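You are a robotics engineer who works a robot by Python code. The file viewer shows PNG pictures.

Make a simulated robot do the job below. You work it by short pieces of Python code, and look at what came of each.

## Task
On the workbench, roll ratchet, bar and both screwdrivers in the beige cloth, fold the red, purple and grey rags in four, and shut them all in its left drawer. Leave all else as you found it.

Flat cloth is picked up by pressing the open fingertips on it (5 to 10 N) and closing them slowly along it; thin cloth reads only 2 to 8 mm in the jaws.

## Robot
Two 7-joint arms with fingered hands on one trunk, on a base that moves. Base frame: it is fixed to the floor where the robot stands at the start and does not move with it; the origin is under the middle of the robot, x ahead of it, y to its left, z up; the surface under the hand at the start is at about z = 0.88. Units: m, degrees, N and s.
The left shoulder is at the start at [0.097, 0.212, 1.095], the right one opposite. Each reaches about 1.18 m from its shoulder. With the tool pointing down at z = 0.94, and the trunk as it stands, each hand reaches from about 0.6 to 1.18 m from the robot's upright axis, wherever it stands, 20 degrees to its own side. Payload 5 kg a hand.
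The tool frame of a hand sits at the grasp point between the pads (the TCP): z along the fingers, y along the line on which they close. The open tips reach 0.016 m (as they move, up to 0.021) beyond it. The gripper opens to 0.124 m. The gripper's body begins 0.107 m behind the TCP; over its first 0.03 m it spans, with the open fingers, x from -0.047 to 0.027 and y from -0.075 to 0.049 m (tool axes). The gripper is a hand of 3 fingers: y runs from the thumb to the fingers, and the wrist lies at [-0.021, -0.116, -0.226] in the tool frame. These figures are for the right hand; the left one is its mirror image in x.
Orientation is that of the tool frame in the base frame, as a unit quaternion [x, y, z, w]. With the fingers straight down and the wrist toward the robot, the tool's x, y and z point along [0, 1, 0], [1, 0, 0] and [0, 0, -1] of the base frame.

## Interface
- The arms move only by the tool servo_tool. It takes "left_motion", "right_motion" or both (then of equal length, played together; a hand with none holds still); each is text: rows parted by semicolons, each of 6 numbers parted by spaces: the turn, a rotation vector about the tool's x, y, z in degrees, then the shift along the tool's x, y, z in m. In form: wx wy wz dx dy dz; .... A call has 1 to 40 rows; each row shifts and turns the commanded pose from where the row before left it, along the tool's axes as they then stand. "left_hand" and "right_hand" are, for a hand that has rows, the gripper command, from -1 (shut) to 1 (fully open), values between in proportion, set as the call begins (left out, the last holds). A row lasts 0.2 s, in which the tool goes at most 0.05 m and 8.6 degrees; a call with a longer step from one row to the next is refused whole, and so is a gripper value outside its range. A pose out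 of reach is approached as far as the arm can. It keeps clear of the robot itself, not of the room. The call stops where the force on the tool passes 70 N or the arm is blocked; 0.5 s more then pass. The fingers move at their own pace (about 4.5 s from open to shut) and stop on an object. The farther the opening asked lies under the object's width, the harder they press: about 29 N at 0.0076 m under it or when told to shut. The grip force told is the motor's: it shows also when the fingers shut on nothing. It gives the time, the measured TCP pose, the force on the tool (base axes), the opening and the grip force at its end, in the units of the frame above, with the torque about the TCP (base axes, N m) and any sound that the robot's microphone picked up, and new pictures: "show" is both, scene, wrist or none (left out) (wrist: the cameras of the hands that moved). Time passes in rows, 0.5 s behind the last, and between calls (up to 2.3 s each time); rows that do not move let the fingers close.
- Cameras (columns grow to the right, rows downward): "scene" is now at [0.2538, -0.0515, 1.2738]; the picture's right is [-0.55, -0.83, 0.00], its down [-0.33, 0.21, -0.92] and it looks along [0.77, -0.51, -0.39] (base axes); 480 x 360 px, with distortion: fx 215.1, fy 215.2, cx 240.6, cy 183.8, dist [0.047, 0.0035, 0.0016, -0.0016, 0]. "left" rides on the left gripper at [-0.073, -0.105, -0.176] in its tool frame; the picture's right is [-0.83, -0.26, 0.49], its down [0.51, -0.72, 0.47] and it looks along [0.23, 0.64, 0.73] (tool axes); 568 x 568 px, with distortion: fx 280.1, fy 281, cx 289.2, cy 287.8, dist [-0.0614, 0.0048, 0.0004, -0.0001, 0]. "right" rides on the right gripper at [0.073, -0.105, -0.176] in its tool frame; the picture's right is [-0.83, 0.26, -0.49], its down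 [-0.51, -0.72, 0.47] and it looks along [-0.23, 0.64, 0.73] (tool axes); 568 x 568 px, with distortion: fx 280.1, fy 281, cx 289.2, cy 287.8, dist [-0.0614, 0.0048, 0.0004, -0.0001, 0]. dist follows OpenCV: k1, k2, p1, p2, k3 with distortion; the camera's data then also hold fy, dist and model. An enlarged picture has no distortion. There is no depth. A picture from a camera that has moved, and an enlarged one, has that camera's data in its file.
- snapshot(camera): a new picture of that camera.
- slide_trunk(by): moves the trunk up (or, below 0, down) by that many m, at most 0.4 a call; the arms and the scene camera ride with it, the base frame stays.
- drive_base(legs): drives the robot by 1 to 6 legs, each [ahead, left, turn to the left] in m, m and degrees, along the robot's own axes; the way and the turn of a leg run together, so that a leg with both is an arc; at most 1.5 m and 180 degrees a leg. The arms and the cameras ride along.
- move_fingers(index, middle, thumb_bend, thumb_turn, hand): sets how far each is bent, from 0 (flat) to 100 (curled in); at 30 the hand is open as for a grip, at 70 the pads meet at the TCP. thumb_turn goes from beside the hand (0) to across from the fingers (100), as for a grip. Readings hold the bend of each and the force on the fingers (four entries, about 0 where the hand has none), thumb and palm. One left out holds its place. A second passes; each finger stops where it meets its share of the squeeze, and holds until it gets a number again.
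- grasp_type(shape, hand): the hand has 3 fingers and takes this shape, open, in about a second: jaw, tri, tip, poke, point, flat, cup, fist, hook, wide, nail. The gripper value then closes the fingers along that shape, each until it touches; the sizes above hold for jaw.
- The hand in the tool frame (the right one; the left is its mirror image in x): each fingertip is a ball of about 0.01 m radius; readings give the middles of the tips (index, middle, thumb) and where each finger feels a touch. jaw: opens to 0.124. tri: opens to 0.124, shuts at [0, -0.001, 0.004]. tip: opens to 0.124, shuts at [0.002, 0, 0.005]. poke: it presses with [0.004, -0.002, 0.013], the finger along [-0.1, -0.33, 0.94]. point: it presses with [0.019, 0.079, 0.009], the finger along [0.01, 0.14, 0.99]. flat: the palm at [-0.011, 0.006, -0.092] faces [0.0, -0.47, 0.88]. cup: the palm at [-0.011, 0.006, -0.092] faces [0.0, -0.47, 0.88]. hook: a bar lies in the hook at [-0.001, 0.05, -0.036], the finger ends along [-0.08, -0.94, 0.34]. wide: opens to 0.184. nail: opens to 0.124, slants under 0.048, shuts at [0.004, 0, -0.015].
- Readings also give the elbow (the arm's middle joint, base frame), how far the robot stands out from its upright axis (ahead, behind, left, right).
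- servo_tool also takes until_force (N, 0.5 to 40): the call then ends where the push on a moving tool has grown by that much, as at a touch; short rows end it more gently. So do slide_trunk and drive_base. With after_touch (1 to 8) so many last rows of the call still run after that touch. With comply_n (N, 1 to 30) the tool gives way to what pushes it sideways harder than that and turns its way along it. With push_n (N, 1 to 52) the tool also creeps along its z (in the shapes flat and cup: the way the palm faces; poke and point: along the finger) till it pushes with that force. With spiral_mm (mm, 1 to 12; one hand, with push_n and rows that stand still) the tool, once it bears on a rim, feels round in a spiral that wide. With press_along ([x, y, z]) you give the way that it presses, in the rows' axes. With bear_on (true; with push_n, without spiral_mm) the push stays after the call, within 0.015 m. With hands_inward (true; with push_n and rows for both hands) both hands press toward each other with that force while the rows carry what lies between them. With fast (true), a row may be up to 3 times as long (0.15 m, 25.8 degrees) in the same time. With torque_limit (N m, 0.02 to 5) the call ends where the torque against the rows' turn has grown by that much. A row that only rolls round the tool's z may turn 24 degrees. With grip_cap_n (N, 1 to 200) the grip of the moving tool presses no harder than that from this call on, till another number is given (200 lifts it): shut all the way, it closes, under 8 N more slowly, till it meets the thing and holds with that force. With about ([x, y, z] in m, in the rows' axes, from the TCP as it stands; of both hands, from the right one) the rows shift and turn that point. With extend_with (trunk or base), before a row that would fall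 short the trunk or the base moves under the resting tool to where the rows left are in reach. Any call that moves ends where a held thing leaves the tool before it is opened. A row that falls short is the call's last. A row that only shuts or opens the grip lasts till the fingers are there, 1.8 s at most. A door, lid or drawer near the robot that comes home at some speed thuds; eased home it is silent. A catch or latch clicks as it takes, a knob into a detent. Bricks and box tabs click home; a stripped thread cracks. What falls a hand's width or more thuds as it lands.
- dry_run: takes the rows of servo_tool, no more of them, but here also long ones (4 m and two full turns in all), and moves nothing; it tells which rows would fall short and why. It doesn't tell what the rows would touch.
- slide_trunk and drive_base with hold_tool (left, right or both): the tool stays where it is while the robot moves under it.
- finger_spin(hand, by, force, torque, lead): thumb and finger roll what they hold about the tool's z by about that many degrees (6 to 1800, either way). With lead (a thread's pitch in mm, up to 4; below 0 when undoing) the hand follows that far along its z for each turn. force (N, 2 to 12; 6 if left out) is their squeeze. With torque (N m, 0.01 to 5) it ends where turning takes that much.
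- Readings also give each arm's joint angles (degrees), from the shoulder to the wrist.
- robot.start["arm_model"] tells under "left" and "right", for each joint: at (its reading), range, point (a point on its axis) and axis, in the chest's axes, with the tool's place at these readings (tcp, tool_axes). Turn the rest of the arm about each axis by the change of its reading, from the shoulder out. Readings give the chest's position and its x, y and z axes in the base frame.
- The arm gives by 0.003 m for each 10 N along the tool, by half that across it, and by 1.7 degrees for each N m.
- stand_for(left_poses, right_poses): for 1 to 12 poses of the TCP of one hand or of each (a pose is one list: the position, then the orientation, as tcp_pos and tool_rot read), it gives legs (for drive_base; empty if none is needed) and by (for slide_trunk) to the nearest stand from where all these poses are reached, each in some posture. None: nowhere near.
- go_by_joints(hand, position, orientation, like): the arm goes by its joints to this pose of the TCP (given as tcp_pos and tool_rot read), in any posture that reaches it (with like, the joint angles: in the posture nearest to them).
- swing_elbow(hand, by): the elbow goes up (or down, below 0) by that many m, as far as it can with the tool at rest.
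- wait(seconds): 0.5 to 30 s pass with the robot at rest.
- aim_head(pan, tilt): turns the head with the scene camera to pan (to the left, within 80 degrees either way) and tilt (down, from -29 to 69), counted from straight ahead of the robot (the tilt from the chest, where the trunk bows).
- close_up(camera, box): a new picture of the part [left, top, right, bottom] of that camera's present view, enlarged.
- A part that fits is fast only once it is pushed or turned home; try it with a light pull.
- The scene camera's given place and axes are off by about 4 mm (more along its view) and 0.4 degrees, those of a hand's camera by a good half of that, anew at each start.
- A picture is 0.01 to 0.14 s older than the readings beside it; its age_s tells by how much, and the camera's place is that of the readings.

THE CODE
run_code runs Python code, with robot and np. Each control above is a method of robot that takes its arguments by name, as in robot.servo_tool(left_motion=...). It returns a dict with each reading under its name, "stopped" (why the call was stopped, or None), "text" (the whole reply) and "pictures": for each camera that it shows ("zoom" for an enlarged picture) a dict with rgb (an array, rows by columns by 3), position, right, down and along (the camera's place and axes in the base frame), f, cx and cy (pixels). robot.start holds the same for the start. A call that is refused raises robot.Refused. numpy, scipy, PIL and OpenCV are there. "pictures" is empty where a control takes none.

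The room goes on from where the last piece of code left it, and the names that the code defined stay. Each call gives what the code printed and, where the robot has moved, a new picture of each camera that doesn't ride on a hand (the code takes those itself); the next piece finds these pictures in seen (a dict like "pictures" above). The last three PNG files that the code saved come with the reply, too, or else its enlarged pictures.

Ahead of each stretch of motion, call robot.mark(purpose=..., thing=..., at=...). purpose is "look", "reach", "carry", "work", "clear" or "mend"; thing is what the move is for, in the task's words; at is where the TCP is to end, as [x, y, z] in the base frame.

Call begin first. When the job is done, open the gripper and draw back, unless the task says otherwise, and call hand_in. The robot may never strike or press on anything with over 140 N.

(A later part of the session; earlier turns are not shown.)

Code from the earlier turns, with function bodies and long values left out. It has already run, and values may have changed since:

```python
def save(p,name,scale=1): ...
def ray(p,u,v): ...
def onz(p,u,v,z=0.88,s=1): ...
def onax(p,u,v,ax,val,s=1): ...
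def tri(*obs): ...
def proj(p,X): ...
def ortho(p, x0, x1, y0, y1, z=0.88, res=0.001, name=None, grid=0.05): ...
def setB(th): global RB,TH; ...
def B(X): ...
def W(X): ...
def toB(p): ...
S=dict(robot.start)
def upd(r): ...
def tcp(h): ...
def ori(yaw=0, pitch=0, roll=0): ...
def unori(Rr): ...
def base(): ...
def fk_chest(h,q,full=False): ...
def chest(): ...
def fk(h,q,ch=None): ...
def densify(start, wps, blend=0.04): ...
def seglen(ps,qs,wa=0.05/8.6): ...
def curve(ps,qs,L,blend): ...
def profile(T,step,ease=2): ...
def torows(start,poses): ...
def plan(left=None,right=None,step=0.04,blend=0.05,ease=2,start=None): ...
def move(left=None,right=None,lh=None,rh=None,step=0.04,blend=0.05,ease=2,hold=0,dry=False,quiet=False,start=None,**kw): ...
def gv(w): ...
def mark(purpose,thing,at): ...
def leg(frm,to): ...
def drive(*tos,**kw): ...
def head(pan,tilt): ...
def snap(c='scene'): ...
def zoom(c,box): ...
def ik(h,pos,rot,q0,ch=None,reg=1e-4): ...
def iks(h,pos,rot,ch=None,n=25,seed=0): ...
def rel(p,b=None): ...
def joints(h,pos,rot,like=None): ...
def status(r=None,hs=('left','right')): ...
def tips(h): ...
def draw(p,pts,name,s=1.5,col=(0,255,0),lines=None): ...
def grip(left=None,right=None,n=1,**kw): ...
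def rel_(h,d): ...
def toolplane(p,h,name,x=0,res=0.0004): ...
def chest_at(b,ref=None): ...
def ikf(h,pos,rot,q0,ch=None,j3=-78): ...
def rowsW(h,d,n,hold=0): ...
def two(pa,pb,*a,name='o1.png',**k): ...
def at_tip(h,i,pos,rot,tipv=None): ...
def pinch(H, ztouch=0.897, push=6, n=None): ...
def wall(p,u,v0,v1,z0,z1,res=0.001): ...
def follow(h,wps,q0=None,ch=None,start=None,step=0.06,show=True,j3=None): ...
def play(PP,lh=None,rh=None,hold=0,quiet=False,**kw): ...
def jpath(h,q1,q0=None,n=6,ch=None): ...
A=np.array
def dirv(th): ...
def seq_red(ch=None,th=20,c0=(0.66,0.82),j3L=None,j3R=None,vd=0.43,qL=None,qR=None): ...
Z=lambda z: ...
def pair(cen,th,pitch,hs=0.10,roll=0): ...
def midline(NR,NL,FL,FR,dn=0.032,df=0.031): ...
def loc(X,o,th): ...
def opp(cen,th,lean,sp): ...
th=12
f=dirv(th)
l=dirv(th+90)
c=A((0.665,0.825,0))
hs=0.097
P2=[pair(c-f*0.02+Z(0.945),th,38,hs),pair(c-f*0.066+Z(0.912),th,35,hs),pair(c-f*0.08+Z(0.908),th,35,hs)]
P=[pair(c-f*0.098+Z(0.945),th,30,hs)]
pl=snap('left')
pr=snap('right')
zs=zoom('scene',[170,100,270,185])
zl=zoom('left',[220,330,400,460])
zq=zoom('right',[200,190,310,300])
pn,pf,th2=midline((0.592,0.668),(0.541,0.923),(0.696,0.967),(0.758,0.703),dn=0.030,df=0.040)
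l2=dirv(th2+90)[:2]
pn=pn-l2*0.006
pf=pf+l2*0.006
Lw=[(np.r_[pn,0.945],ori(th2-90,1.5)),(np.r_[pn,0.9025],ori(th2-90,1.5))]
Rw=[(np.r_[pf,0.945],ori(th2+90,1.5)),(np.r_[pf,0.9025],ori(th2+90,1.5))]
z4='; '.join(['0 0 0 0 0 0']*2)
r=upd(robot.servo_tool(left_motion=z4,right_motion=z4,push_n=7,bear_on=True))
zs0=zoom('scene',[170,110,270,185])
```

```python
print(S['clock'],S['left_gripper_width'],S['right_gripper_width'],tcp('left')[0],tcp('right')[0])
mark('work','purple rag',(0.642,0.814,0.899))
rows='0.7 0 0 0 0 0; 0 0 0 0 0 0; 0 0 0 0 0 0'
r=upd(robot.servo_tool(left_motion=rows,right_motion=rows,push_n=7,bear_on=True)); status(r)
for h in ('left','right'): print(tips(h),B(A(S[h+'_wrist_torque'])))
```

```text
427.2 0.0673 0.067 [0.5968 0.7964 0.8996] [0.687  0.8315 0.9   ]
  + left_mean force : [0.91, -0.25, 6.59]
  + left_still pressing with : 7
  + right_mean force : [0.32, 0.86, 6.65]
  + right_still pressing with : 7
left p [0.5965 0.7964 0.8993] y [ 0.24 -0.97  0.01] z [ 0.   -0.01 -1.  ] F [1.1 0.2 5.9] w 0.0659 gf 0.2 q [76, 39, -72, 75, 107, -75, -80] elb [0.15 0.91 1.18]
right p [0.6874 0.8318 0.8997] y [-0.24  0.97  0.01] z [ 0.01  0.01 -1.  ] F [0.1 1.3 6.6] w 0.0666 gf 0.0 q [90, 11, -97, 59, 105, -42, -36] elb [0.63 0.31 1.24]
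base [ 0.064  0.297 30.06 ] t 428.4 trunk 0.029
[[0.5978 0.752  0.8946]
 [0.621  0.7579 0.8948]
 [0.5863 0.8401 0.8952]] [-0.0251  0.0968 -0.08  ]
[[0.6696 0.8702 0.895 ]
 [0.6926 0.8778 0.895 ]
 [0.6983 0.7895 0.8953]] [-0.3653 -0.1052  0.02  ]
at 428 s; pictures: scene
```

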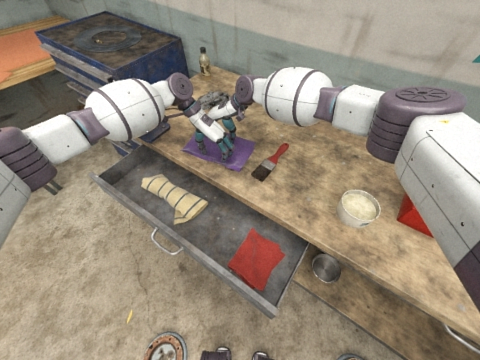

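```python
r=upd(robot.servo_tool(left_motion='0 0 0 0 0 0; 0 0 0 0 0 0; 0 0 0 0 0 0',right_motion='0.6 0 0 0 0 0; 0 0 0 0 0 0; 0 0 0 0 0 0',push_n=7,bear_on=True)); status(r)
for h in ('left','right'): print(tips(h),B(A(S[h+'_wrist_torque'])))
tR=B(A(S['right_wrist_torque']))[0]
if abs(tR+0.04)<0.2:
    pl0=snap('left'); pr0=snap('right'); zs0=zoom('scene',[170,110,270,185])
    z4='; '.join(['0 0 0 0 0 0']*14)
    r=upd(robot.servo_tool(left_motion=z4,right_motion=z4,left_hand=-1,right_hand=-1,push_n=7,grip_cap_n=200)); status(r)
    for h in ('left','right'): print(tips(h),B(A(S[h+'_wrist_torque'])))
    pl=snap('left'); pr=snap('right'); zs=zoom('scene',[170,110,270,185]); save(zs,'zs.png',1.8); save(pl,'l.png',1.5); save(pr,'r.png',1.5)
```

```text
+ left_mean force : [0.61, 0.08, 6.93]
  + left_still pressing with : 7
  + right_mean force : [0.46, 1.1, 4.83]
  + right_still pressing with : 7
left p [0.5966 0.7962 0.8993] y [ 0.24 -0.97  0.01] z [ 0.01 -0.01 -1.  ] F [0.8 0.7 6.8] w 0.0659 gf 0.1 q [76, 39, -72, 75, 107, -75, -80] elb [0.15 0.91 1.18]
right p [0.6874 0.8317 0.8993] y [-0.24  0.97  0.  ] z [ 0.01  0.   -1.  ] F [0.2 1.2 6.9] w 0.067 gf 0.1 q [90, 11, -97, 59, 105, -42, -36] elb [0.62 0.31 1.24]
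base [ 0.064  0.297 30.06 ] t 429.1 trunk 0.029
[[0.598  0.7518 0.8946]
 [0.6212 0.7593 0.8945]
 [0.5862 0.8399 0.8952]] [ 0.1222  0.166  -0.08  ]
[[0.6696 0.8701 0.8943]
 [0.6927 0.8776 0.8943]
 [0.6983 0.7894 0.8951]] [-0.2007 -0.0625  0.02  ]
  + left_mean force : [2.8, -1.06, 6.85]
  + right_mean force : [-1.48, 0.51, 6.9]
left p [0.5975 0.7959 0.9   ] y [ 0.24 -0.97  0.01] z [ 0.01 -0.01 -1.  ] F [ 3.1 -0.3  7.5] w 0.0 gf 28.7 q [75, 39, -72, 75, 106, -75, -80] elb [0.15 0.91 1.18]
right p [0.687  0.8317 0.8992] y [-0.24  0.97  0.  ] z [ 0.01  0.   -1.  ] F [-1.3  1.2  7.4] w 0.0 gf 29.1 q [90, 11, -97, 59, 105, -42, -35] elb [0.62 0.31 1.24]
base [ 0.064  0.297 30.06 ] t 434.9 trunk 0.029
[[0.5899 0.7893 0.8953]
 [0.6153 0.7952 0.894 ]
 [0.5942 0.8098 0.8963]] [-0.0062  0.143  -0.14  ]
[[0.6777 0.83   0.8949]
 [0.7024 0.8351 0.8966]
 [0.6899 0.8137 0.8953]] [-0.1212 -0.0108 -0.06  ]
at 435 s; pictures: scene, zs.png, l.png, r.png
```

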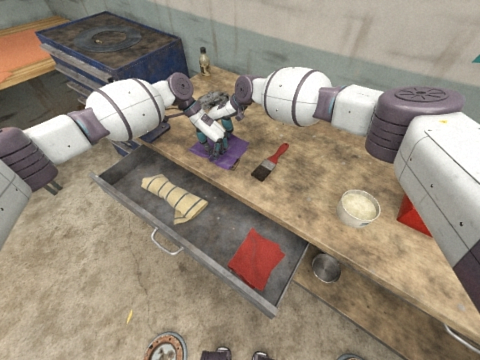

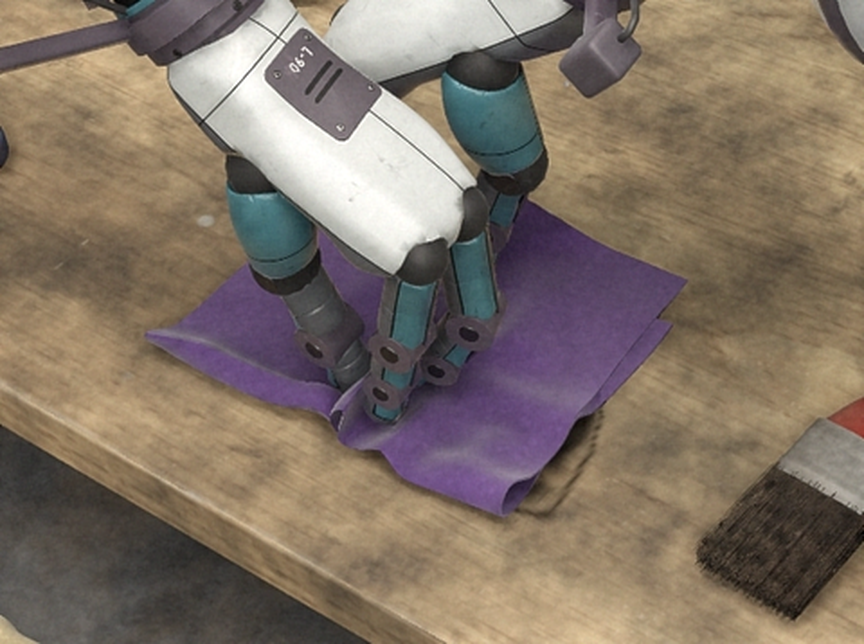

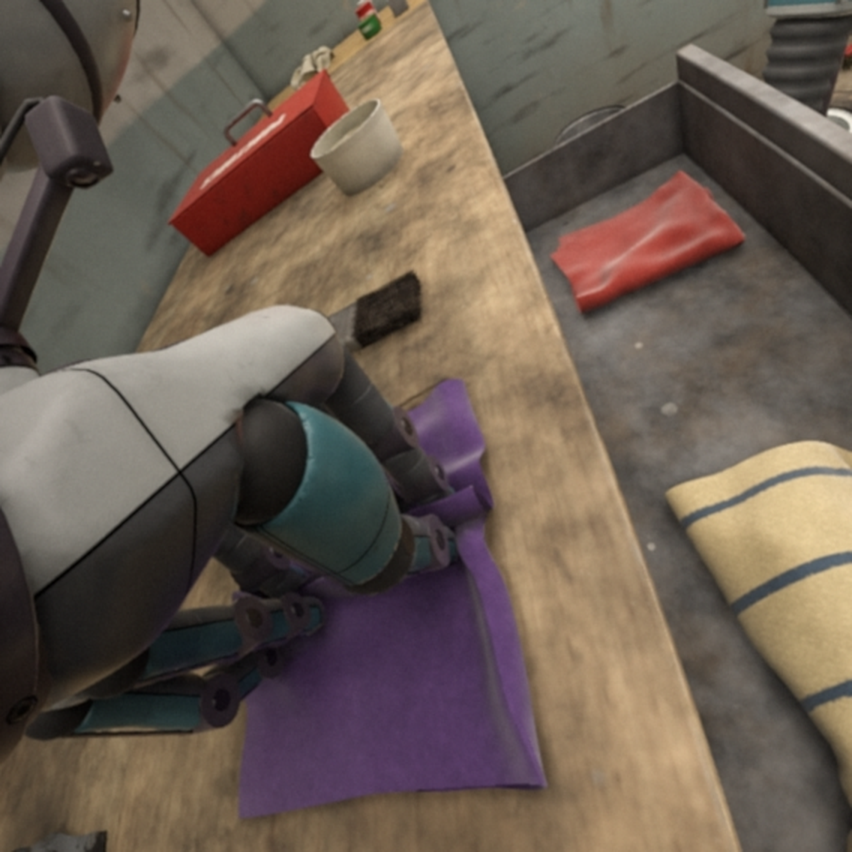

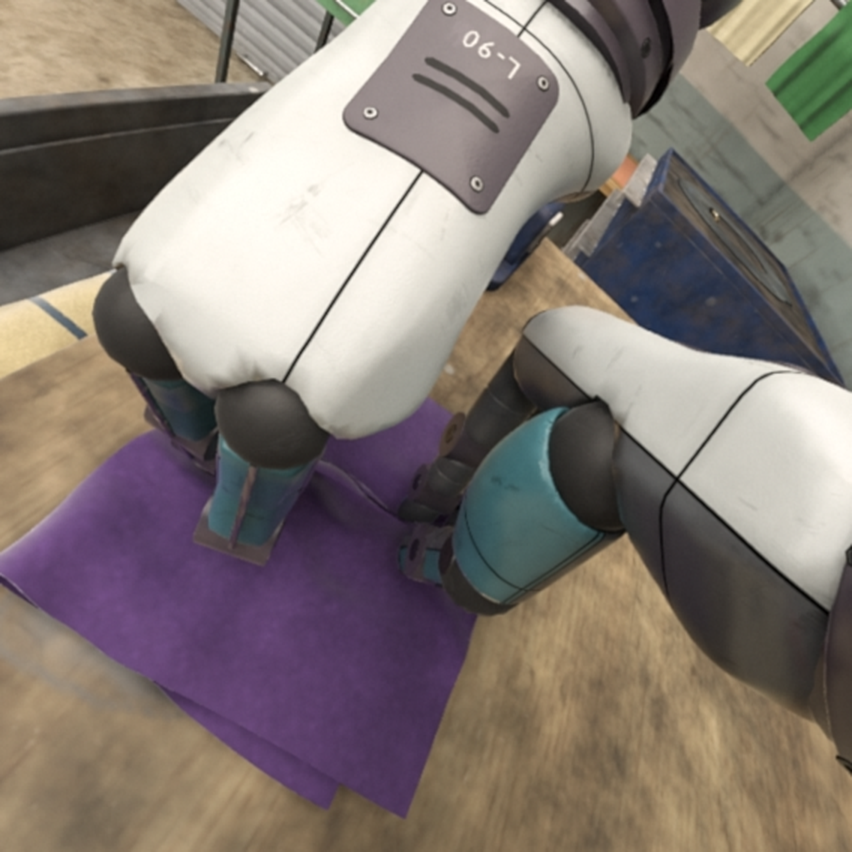

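```python
f2=dirv(th2);L2=dirv(th2+90)
tl=tips('left');tr=tips('right')
cl=(tl[2]+(tl[0]+tl[1])/2)/2;cr=(tr[2]+(tr[0]+tr[1])/2)/2;print(cl,cr)
C={'NR':tri((pl,455,380,1.5),(zs,506,512,1.8))[0],'NL':tri((pl,546,786,1.5),(zs,146,335,1.8))[0],'FL':onz(pl,240,816,0.886,1.5),'FR':tri((pr,406,817,1.5),(zs,686,280,1.8))[0],'FRlow':tri((pr,330,808,1.5),(zs,672,322,1.8))[0]}
for k,X in C.items(): print(k,X.round(4),loc(X,cl,th2),loc(X,cr,th2))
zl=zoom('left',[130,290,380,560]); save(zl,'zl.png',1.5)
zq=zoom('right',[170,260,340,430]); save(zq,'zq.png',1.4)
```

```text
[0.5984 0.801  0.8955] [0.69   0.8231 0.8955]
NR [0.5786 0.704  0.891 ] [-0.042 -0.09  -0.004] [-0.137 -0.089 -0.004]
NL [0.5628 0.904  0.8931] [-0.01   0.108 -0.002] [-0.104  0.109 -0.002]
FL [0.7253 0.9209 0.886 ] [ 0.152  0.086 -0.009] [ 0.058  0.087 -0.01 ]
FR [0.7474 0.7255 0.8828] [ 0.127 -0.109 -0.013] [ 0.032 -0.108 -0.013]
FRlow [0.716  0.7132 0.8869] [ 0.093 -0.113 -0.009] [-0.001 -0.113 -0.009]
at 435 s; pictures: zl.png, zq.png
```

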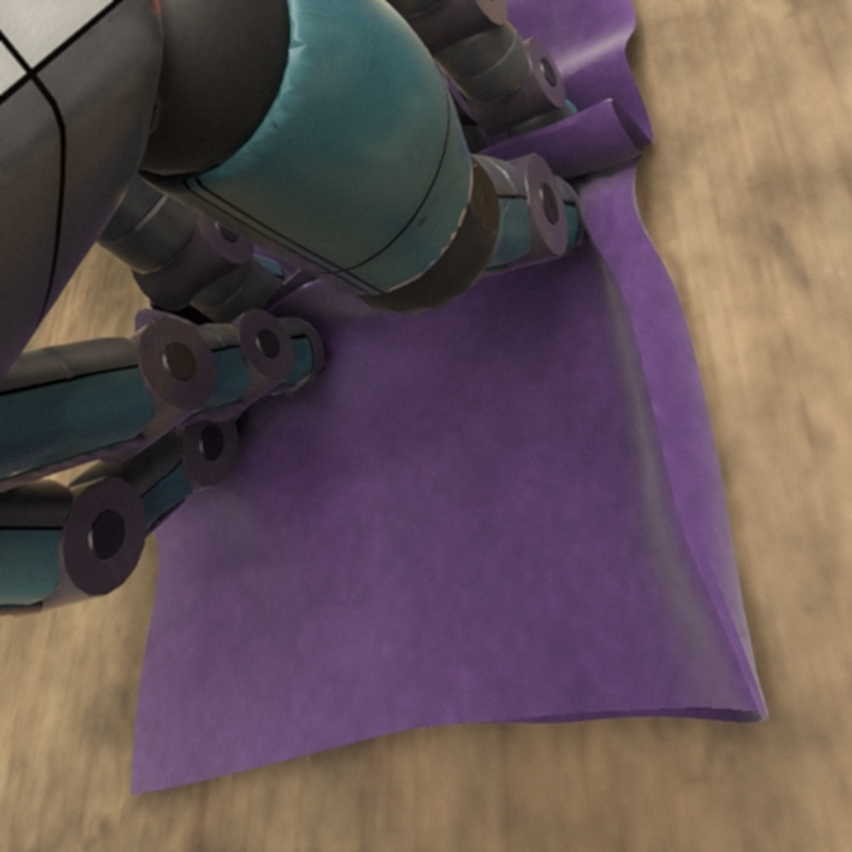

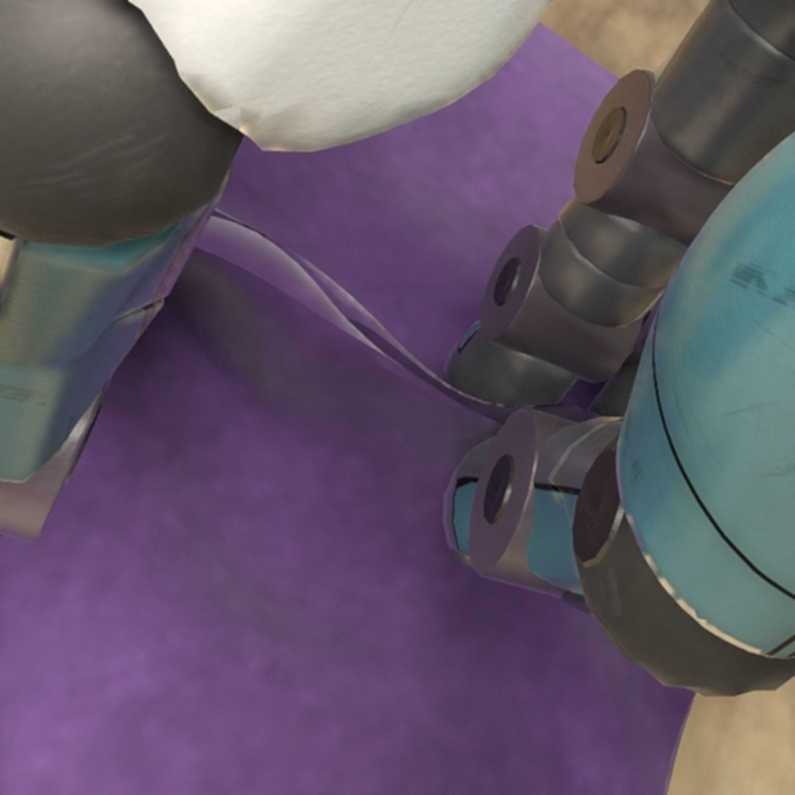

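```python
mark('mend','purple rag',(0.642,0.814,0.90))
z4='; '.join(['0 0 0 0 0 0']*13)
r=upd(robot.servo_tool(left_motion=z4,right_motion=z4,left_hand=gv(0.067),right_hand=gv(0.067),push_n=5,bear_on=True)); status(r)
for h in ('left','right'): print(tips(h),B(A(S[h+'_wrist_torque'])))
pl=snap('left'); pr=snap('right'); zs=zoom('scene',[170,110,270,185]); save(zs,'zs.png',1.8); save(pl,'l.png',1.5); save(pr,'r.png',1.5)
```

```text
+ left_mean force : [0.87, -1.36, 5.27]
  + left_still pressing with : 5
  + right_mean force : [0.05, 0.68, 4.86]
  + right_still pressing with : 5
left p [0.5967 0.7961 0.8992] y [ 0.24 -0.97  0.01] z [ 0.   -0.01 -1.  ] F [ 1.5 -1.   4.7] w 0.045 gf 0.1 q [75, 39, -72, 75, 106, -75, -80] elb [0.15 0.91 1.18]
right p [0.6875 0.8321 0.8991] y [-0.24  0.97  0.  ] z [ 0.01  0.01 -1.  ] F [-0.2  0.7  4.5] w 0.0382 gf 0.6 q [90, 11, -97, 59, 105, -42, -36] elb [0.62 0.31 1.24]
base [ 0.064  0.297 30.06 ] t 438.9 trunk 0.029
[[0.5975 0.7607 0.8948]
 [0.6202 0.7635 0.8948]
 [0.5909 0.8218 0.8957]] [-0.0184  0.1502 -0.09  ]
[[0.6726 0.8586 0.8948]
 [0.6938 0.8686 0.8947]
 [0.6928 0.8098 0.8959]] [-0.0606 -0.0054  0.01  ]
at 439 s; pictures: scene, zs.png, l.png, r.png
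```

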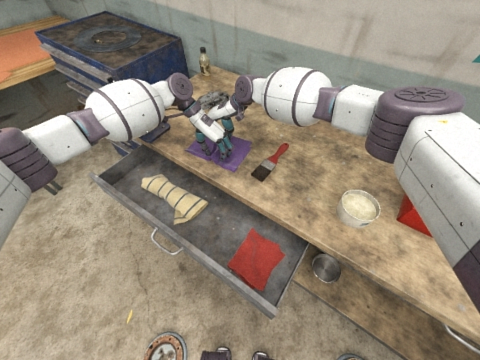

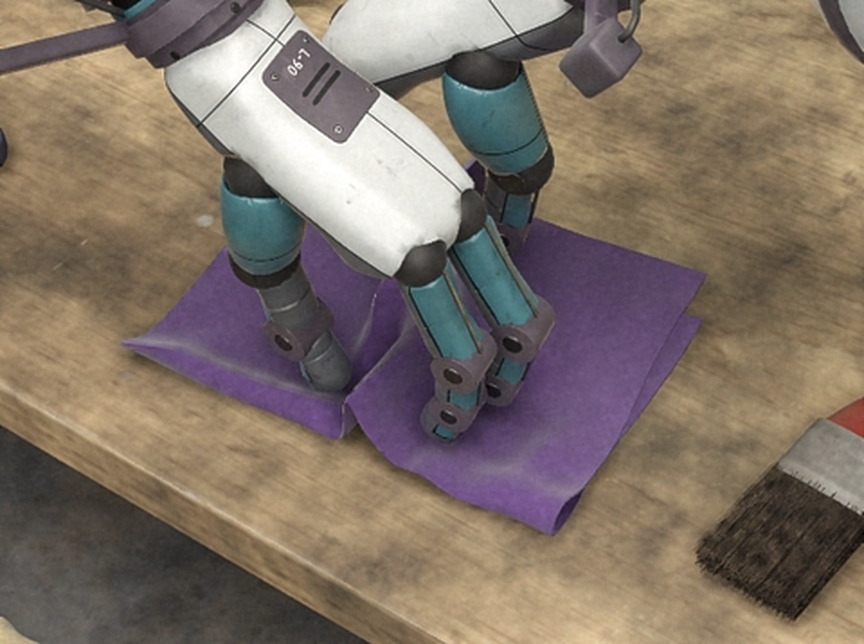

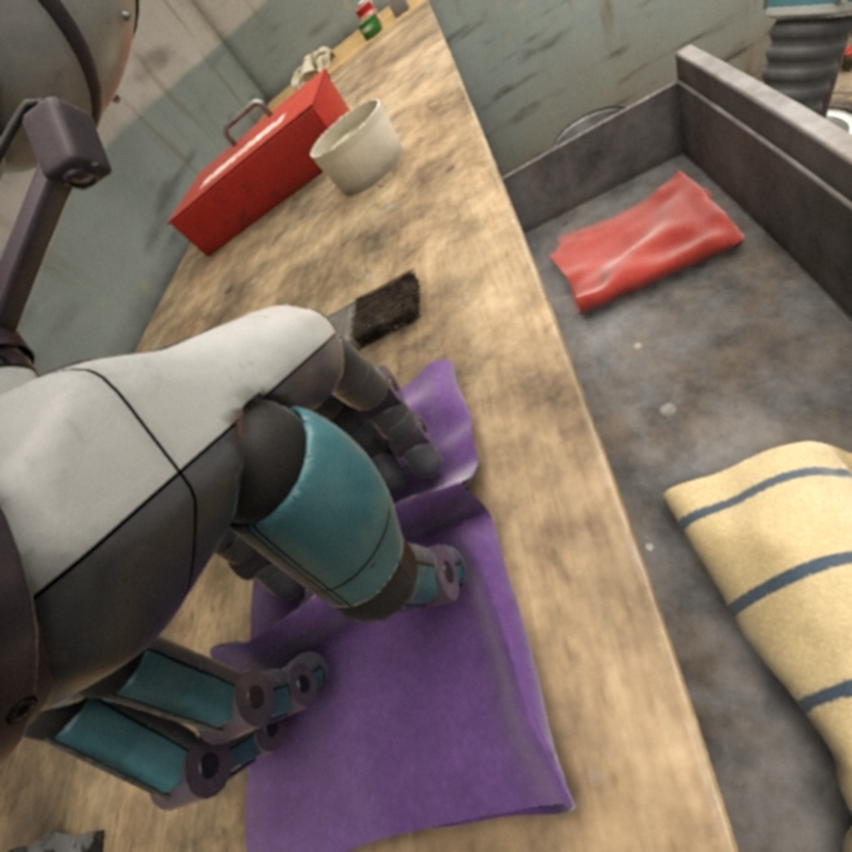

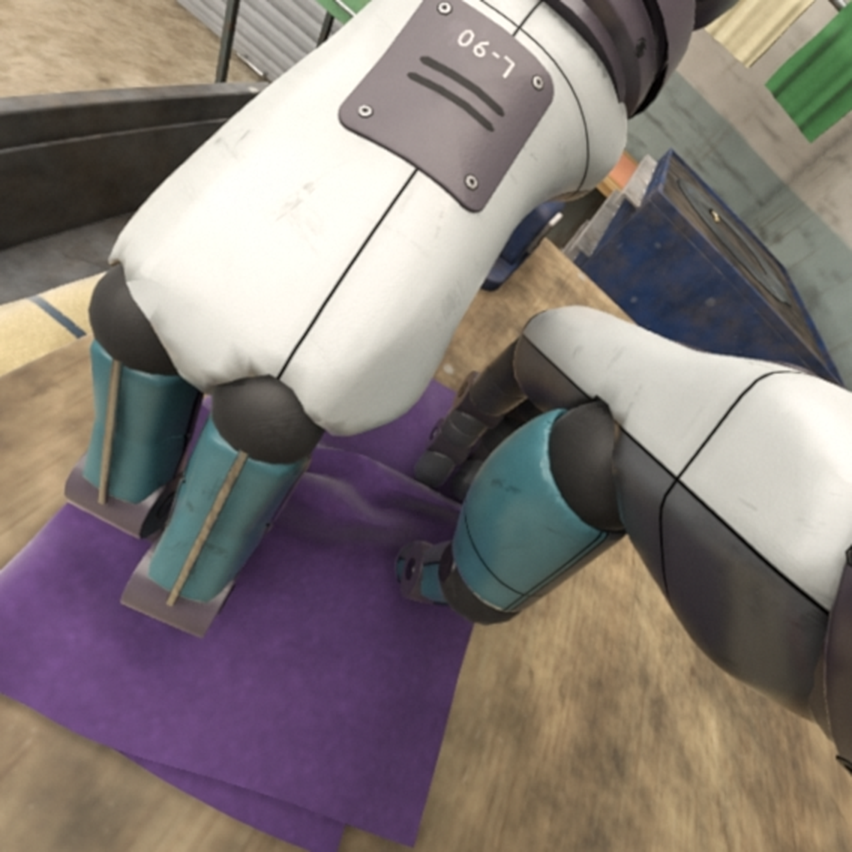

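```python
z4='; '.join(['0 0 0 0 0 0']*7)
r=upd(robot.servo_tool(left_motion=z4,right_motion=z4,left_hand=gv(0.076),right_hand=gv(0.076),push_n=3,bear_on=True)); status(r)
for h in ('left','right'): print(tips(h),B(A(S[h+'_wrist_torque'])))
pl=snap('left'); pr=snap('right'); zs=zoom('scene',[170,110,270,185]); save(zs,'zs.png',1.8); save(pl,'l.png',1.5); save(pr,'r.png',1.5)
```

```text
+ left_mean force : [1.0, -0.24, 3.56]
  + left_still pressing with : 3
  + right_mean force : [0.17, 0.08, 3.68]
  + right_still pressing with : 3
left p [0.5964 0.7972 0.8991] y [ 0.24 -0.97  0.01] z [ 0.   -0.01 -1.  ] F [1.  0.4 3.1] w 0.0612 gf 1.1 q [75, 39, -72, 75, 106, -75, -80] elb [0.15 0.91 1.18]
right p [0.6878 0.8317 0.8994] y [-0.24  0.97  0.  ] z [ 0.01  0.   -1.  ] F [0.1 0.9 4. ] w 0.0454 gf 0.8 q [90, 11, -97, 59, 104, -42, -35] elb [0.63 0.31 1.24]
base [ 0.064  0.297 30.06 ] t 441.5 trunk 0.029
[[0.5987 0.756  0.8947]
 [0.622  0.7622 0.894 ]
 [0.5863 0.8358 0.895 ]] [ 0.025   0.1821 -0.1   ]
[[0.6722 0.8607 0.8949]
 [0.695  0.8666 0.8949]
 [0.6957 0.8    0.8955]] [-0.1212 -0.0108  0.02  ]
at 441 s; pictures: scene, zs.png, l.png, r.png
```

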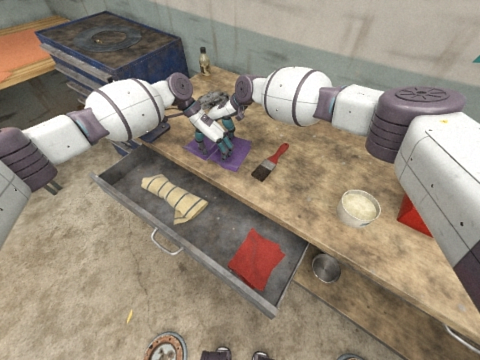

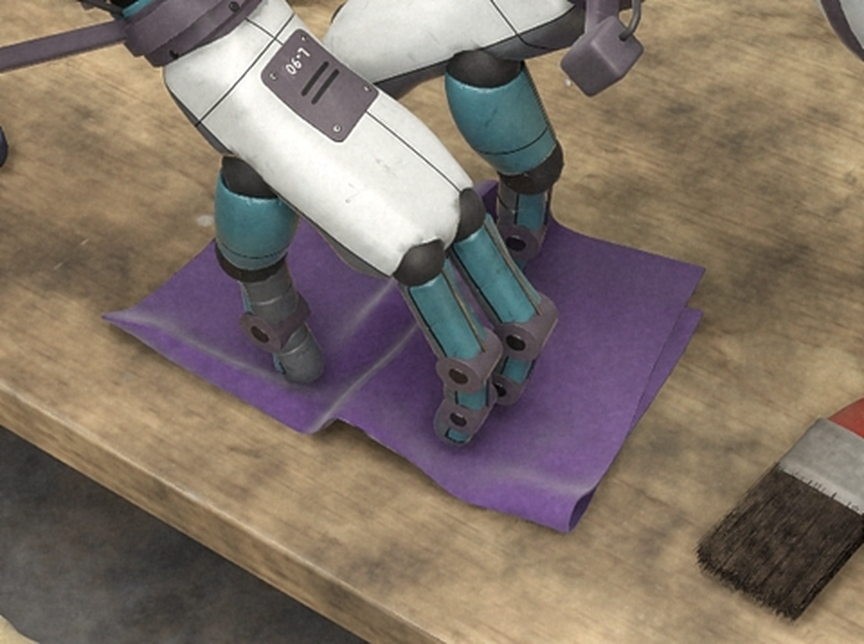

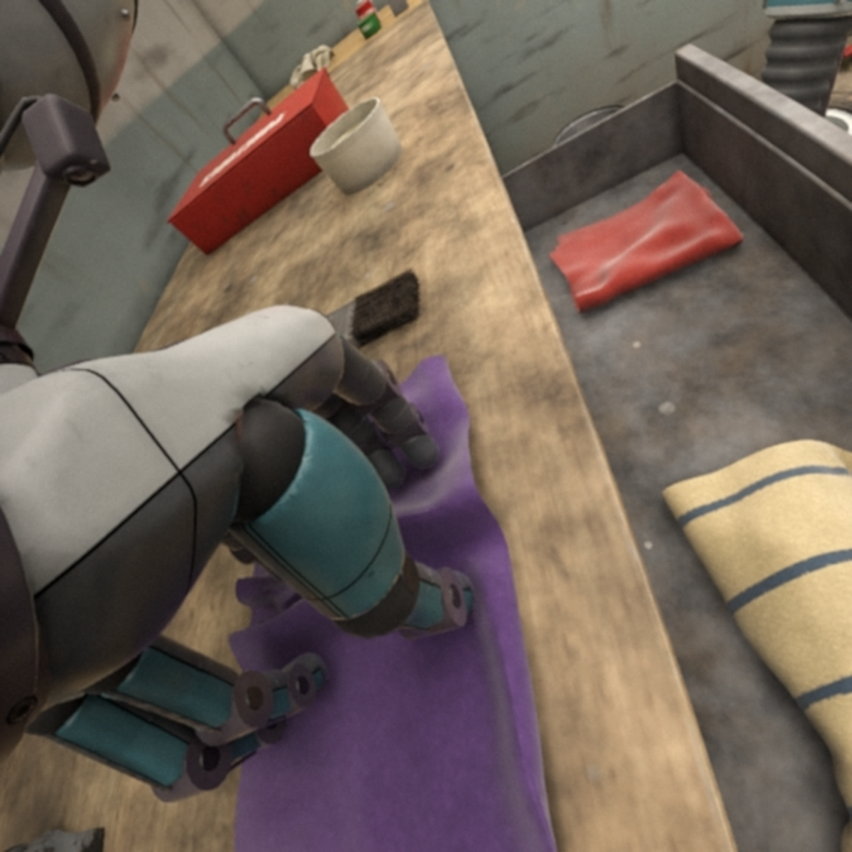

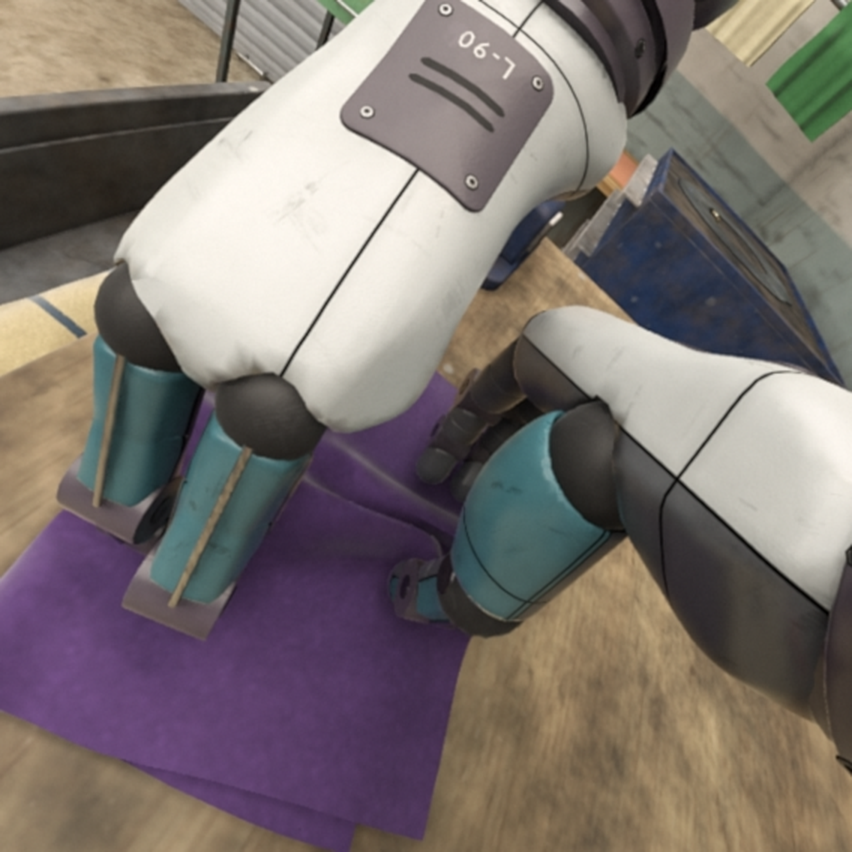

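```python
pL,rL=tcp('left');pR,rR=tcp('right')
move(left=[(pL+Z(0.03)+L2*0.004,None)],right=[(pR+Z(0.03)-L2*0.004,None)],step=0.008,lh=gv(0.076),rh=gv(0.076))
pl=snap('left'); pr=snap('right'); zs=zoom('scene',[170,110,270,185]); save(zs,'zs.png',1.8); save(pl,'l.png',1.5); save(pr,'r.png',1.5)
```

```text
left p [0.5957 0.8005 0.9276] y [ 0.24 -0.97  0.01] z [ 0.   -0.01 -1.  ] F [ 1.   0.1 -0.5] w 0.0731 gf 0.0 q [77, 40, -70, 77, 107, -77, -78] elb [0.15 0.91 1.19]
right p [0.6889 0.8278 0.9274] y [-0.24  0.97  0.  ] z [ 0.01  0.   -1.  ] F [-0.1 -0.   0.3] w 0.0738 gf 0.1 q [92, 12, -96, 62, 104, -44, -33] elb [0.63 0.3  1.25]
base [ 0.064  0.297 30.06 ] t 443.2 trunk 0.029
at 443 s; pictures: scene, zs.png, l.png, r.png
```

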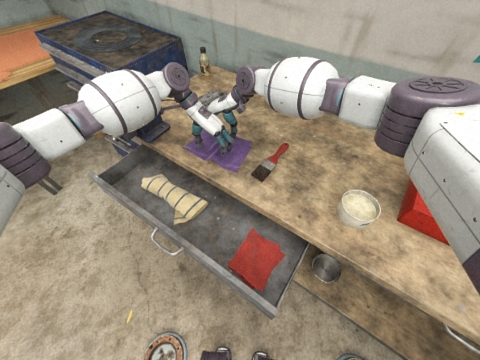

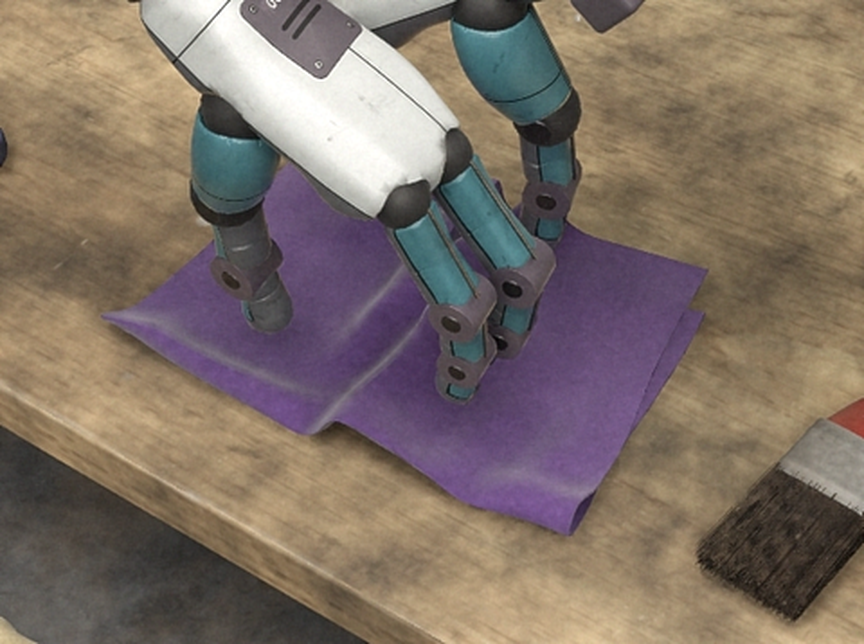

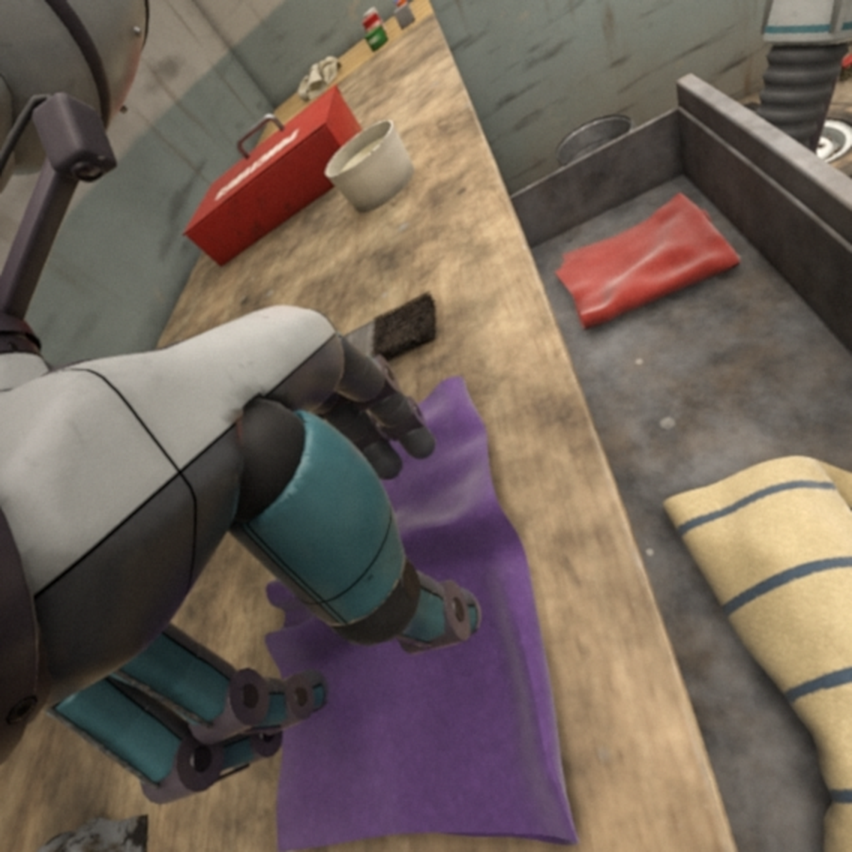

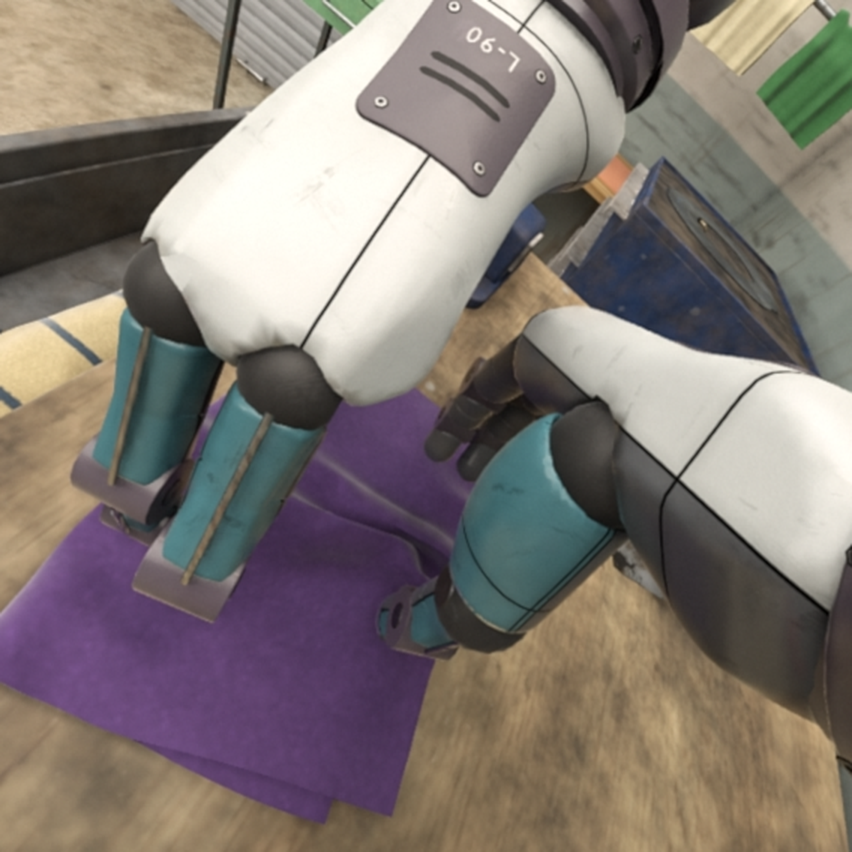

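```python
C={'NR':tri((pl,455,378,1.5),(zs,574,532,1.8))[0],'NL':tri((pl,577,843,1.5),(zs,102,317,1.8))[0],'FL':onz(pl,278,848,0.886,1.5),'FR':tri((pr,392,816,1.5),(zs,709,270,1.8))[0],'FRlow':tri((pr,326,823,1.5),(zs,705,315,1.8))[0]}
for k,X in C.items(): print(k,X.round(4))
print('left edge',[onz(pl,x,y,0.887,1.5).round(4) for x,y in [(520,836),(450,832),(380,838),(320,846)]])
print('right edge',[onz(pr,x,y,0.887,1.5).round(4) for x,y in [(0,682),(70,715),(140,742),(230,770),(310,795)]])
print('right edge low',[onz(pr,x,y,0.885,1.5).round(4) for x,y in [(200,772),(260,797)]])
print('far edge',[onz(pr,x,y,0.887,1.5).round(4) for x,y in [(410,750),(432,665)]],[onz(pl,x,y,0.887,1.5).round(4) for x,y in [(281,780),(283,735)]])
print('ripples',[onz(pr,x,y,0.897,1.5).round(4) for x,y in [(300,497),(380,528),(415,545),(330,462),(440,535)]])
ortho(pr,0.53,0.80,0.64,1.0,z=0.887,res=0.0005,name='o.png',grid=0.02)
ortho(pl,0.53,0.80,0.64,1.0,z=0.887,res=0.0005,name='o2.png',grid=0.02)
```

```text
NR [0.59   0.6757 0.8872]
NL [0.5611 0.9304 0.8916]
FL [0.7221 0.9432 0.886 ]
FR [0.759  0.7207 0.8828]
FRlow [0.7323 0.7051 0.8832]
left edge [array([0.5839, 0.9304, 0.887 ]), array([0.6166, 0.9302, 0.887 ]), array([0.6545, 0.9342, 0.887 ]), array([0.6917, 0.9398, 0.887 ])]
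right edge [array([0.5985, 0.6802, 0.887 ]), array([0.6242, 0.6854, 0.887 ]), array([0.6497, 0.6919, 0.887 ]), array([0.6837, 0.7017, 0.887 ]), array([0.7173, 0.7107, 0.887 ])]
right edge low [array([0.6749, 0.6956, 0.885 ]), array([0.7003, 0.7005, 0.885 ])]
far edge [array([0.7491, 0.7469, 0.887 ]), array([0.74  , 0.7846, 0.887 ])] [array([0.7238, 0.9128, 0.887 ]), array([0.7259, 0.8908, 0.887 ])]
ripples [array([0.6304, 0.8034, 0.897 ]), array([0.6733, 0.82  , 0.897 ]), array([0.6949, 0.8263, 0.897 ]), array([0.6289, 0.8304, 0.897 ]), array([0.7044, 0.8421, 0.897 ])]
at 443 s; pictures: o.png, o2.png
```

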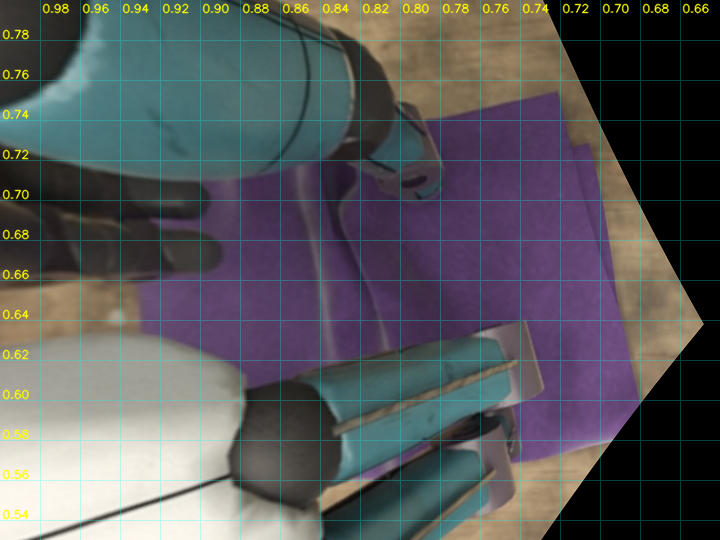

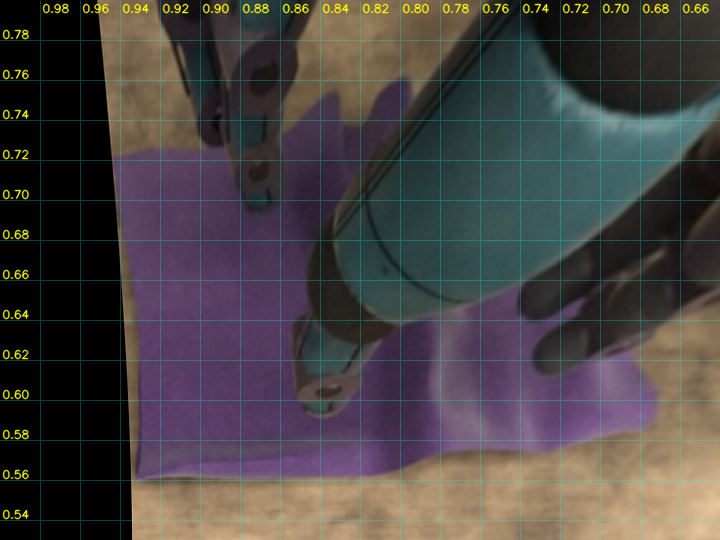

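```python
mark('mend','purple rag',(0.675,0.822,0.90))
Lw=[(A((0.61,0.885,0.932)),ori(-80,1)),(A((0.668,0.897,0.925)),ori(-85,1)),(A((0.668,0.897,0.9025)),ori(-85,1))]
Rw=[(A((0.70,0.765,0.932)),ori(104,1)),(A((0.688,0.752,0.925)),ori(105,1)),(A((0.688,0.752,0.9025)),ori(105,1))]
r=move(left=Lw,right=Rw,dry=True,step=0.02,blend=0.02)
if 'every row is in reach' in r['text']:
    move(left=Lw,right=Rw,step=0.016,blend=0.02,ease=3,lh=gv(0.034),rh=gv(0.034),hold=1)
    z4='; '.join(['0 0 0 0 0 0']*2)
    r=upd(robot.servo_tool(left_motion=z4,right_motion=z4,push_n=4,bear_on=True)); status(r)
    zs=zoom('scene',[170,110,270,185]); save(zs,'zs.png',1.8)
    pl=snap('left'); pr=snap('right'); save(pl,'l.png',1.5); save(pr,'r.png',1.5)
```

```text
11 rows: every row is in reach
left fingertips at the last pose, as now bent (base frame): [[0.857, 0.655, 0.899], [0.881, 0.651, 0.899], [0.881, 0.748, 0.898]]
right fingertips at the last pose, as now bent (base frame): [[0.847, 0.602, 0.898], [0.87, 0.602, 0.898], [0.855, 0.507, 0.898]]
left p [0.6691 0.8966 0.9029] y [ 0.09 -1.    0.01] z [ 0.   -0.01 -1.  ] F [ 1.   0.1 -0.2] w 0.0335 gf 0.1 q [83, 23, -70, 36, 106, -91, -106] elb [0.28 0.84 1.21]
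right p [0.688  0.752  0.9024] y [-0.26  0.97  0.02] z [-0.    0.02 -1.  ] F [ 0.  -0.1  0.3] w 0.0324 gf 0.1 q [91, 22, -98, 73, 103, -40, -34] elb [0.65 0.22 1.25]
base [ 0.064  0.297 30.06 ] t 446.4 trunk 0.029
  + left_mean force : [1.12, -0.06, 0.76]
  + left_still pressing with : 4
  + right_mean force : [0.16, 0.18, 1.42]
  + right_still pressing with : 4
left p [0.6683 0.8969 0.9005] y [ 0.09 -1.    0.01] z [ 0.   -0.01 -1.  ] F [1.6 0.4 1.7] w 0.0338 gf 0.1 q [83, 23, -70, 35, 106, -91, -107] elb [0.28 0.84 1.2 ]
right p [0.6875 0.7521 0.9004] y [-0.26  0.97  0.02] z [-0.    0.02 -1.  ] F [0.5 0.5 2.6] w 0.0324 gf 0.0 q [91, 22, -98, 73, 103, -40, -34] elb [0.65 0.23 1.25]
base [ 0.064  0.297 30.06 ] t 447.2 trunk 0.029
at 447 s; pictures: scene, zs.png, l.png, r.png
```

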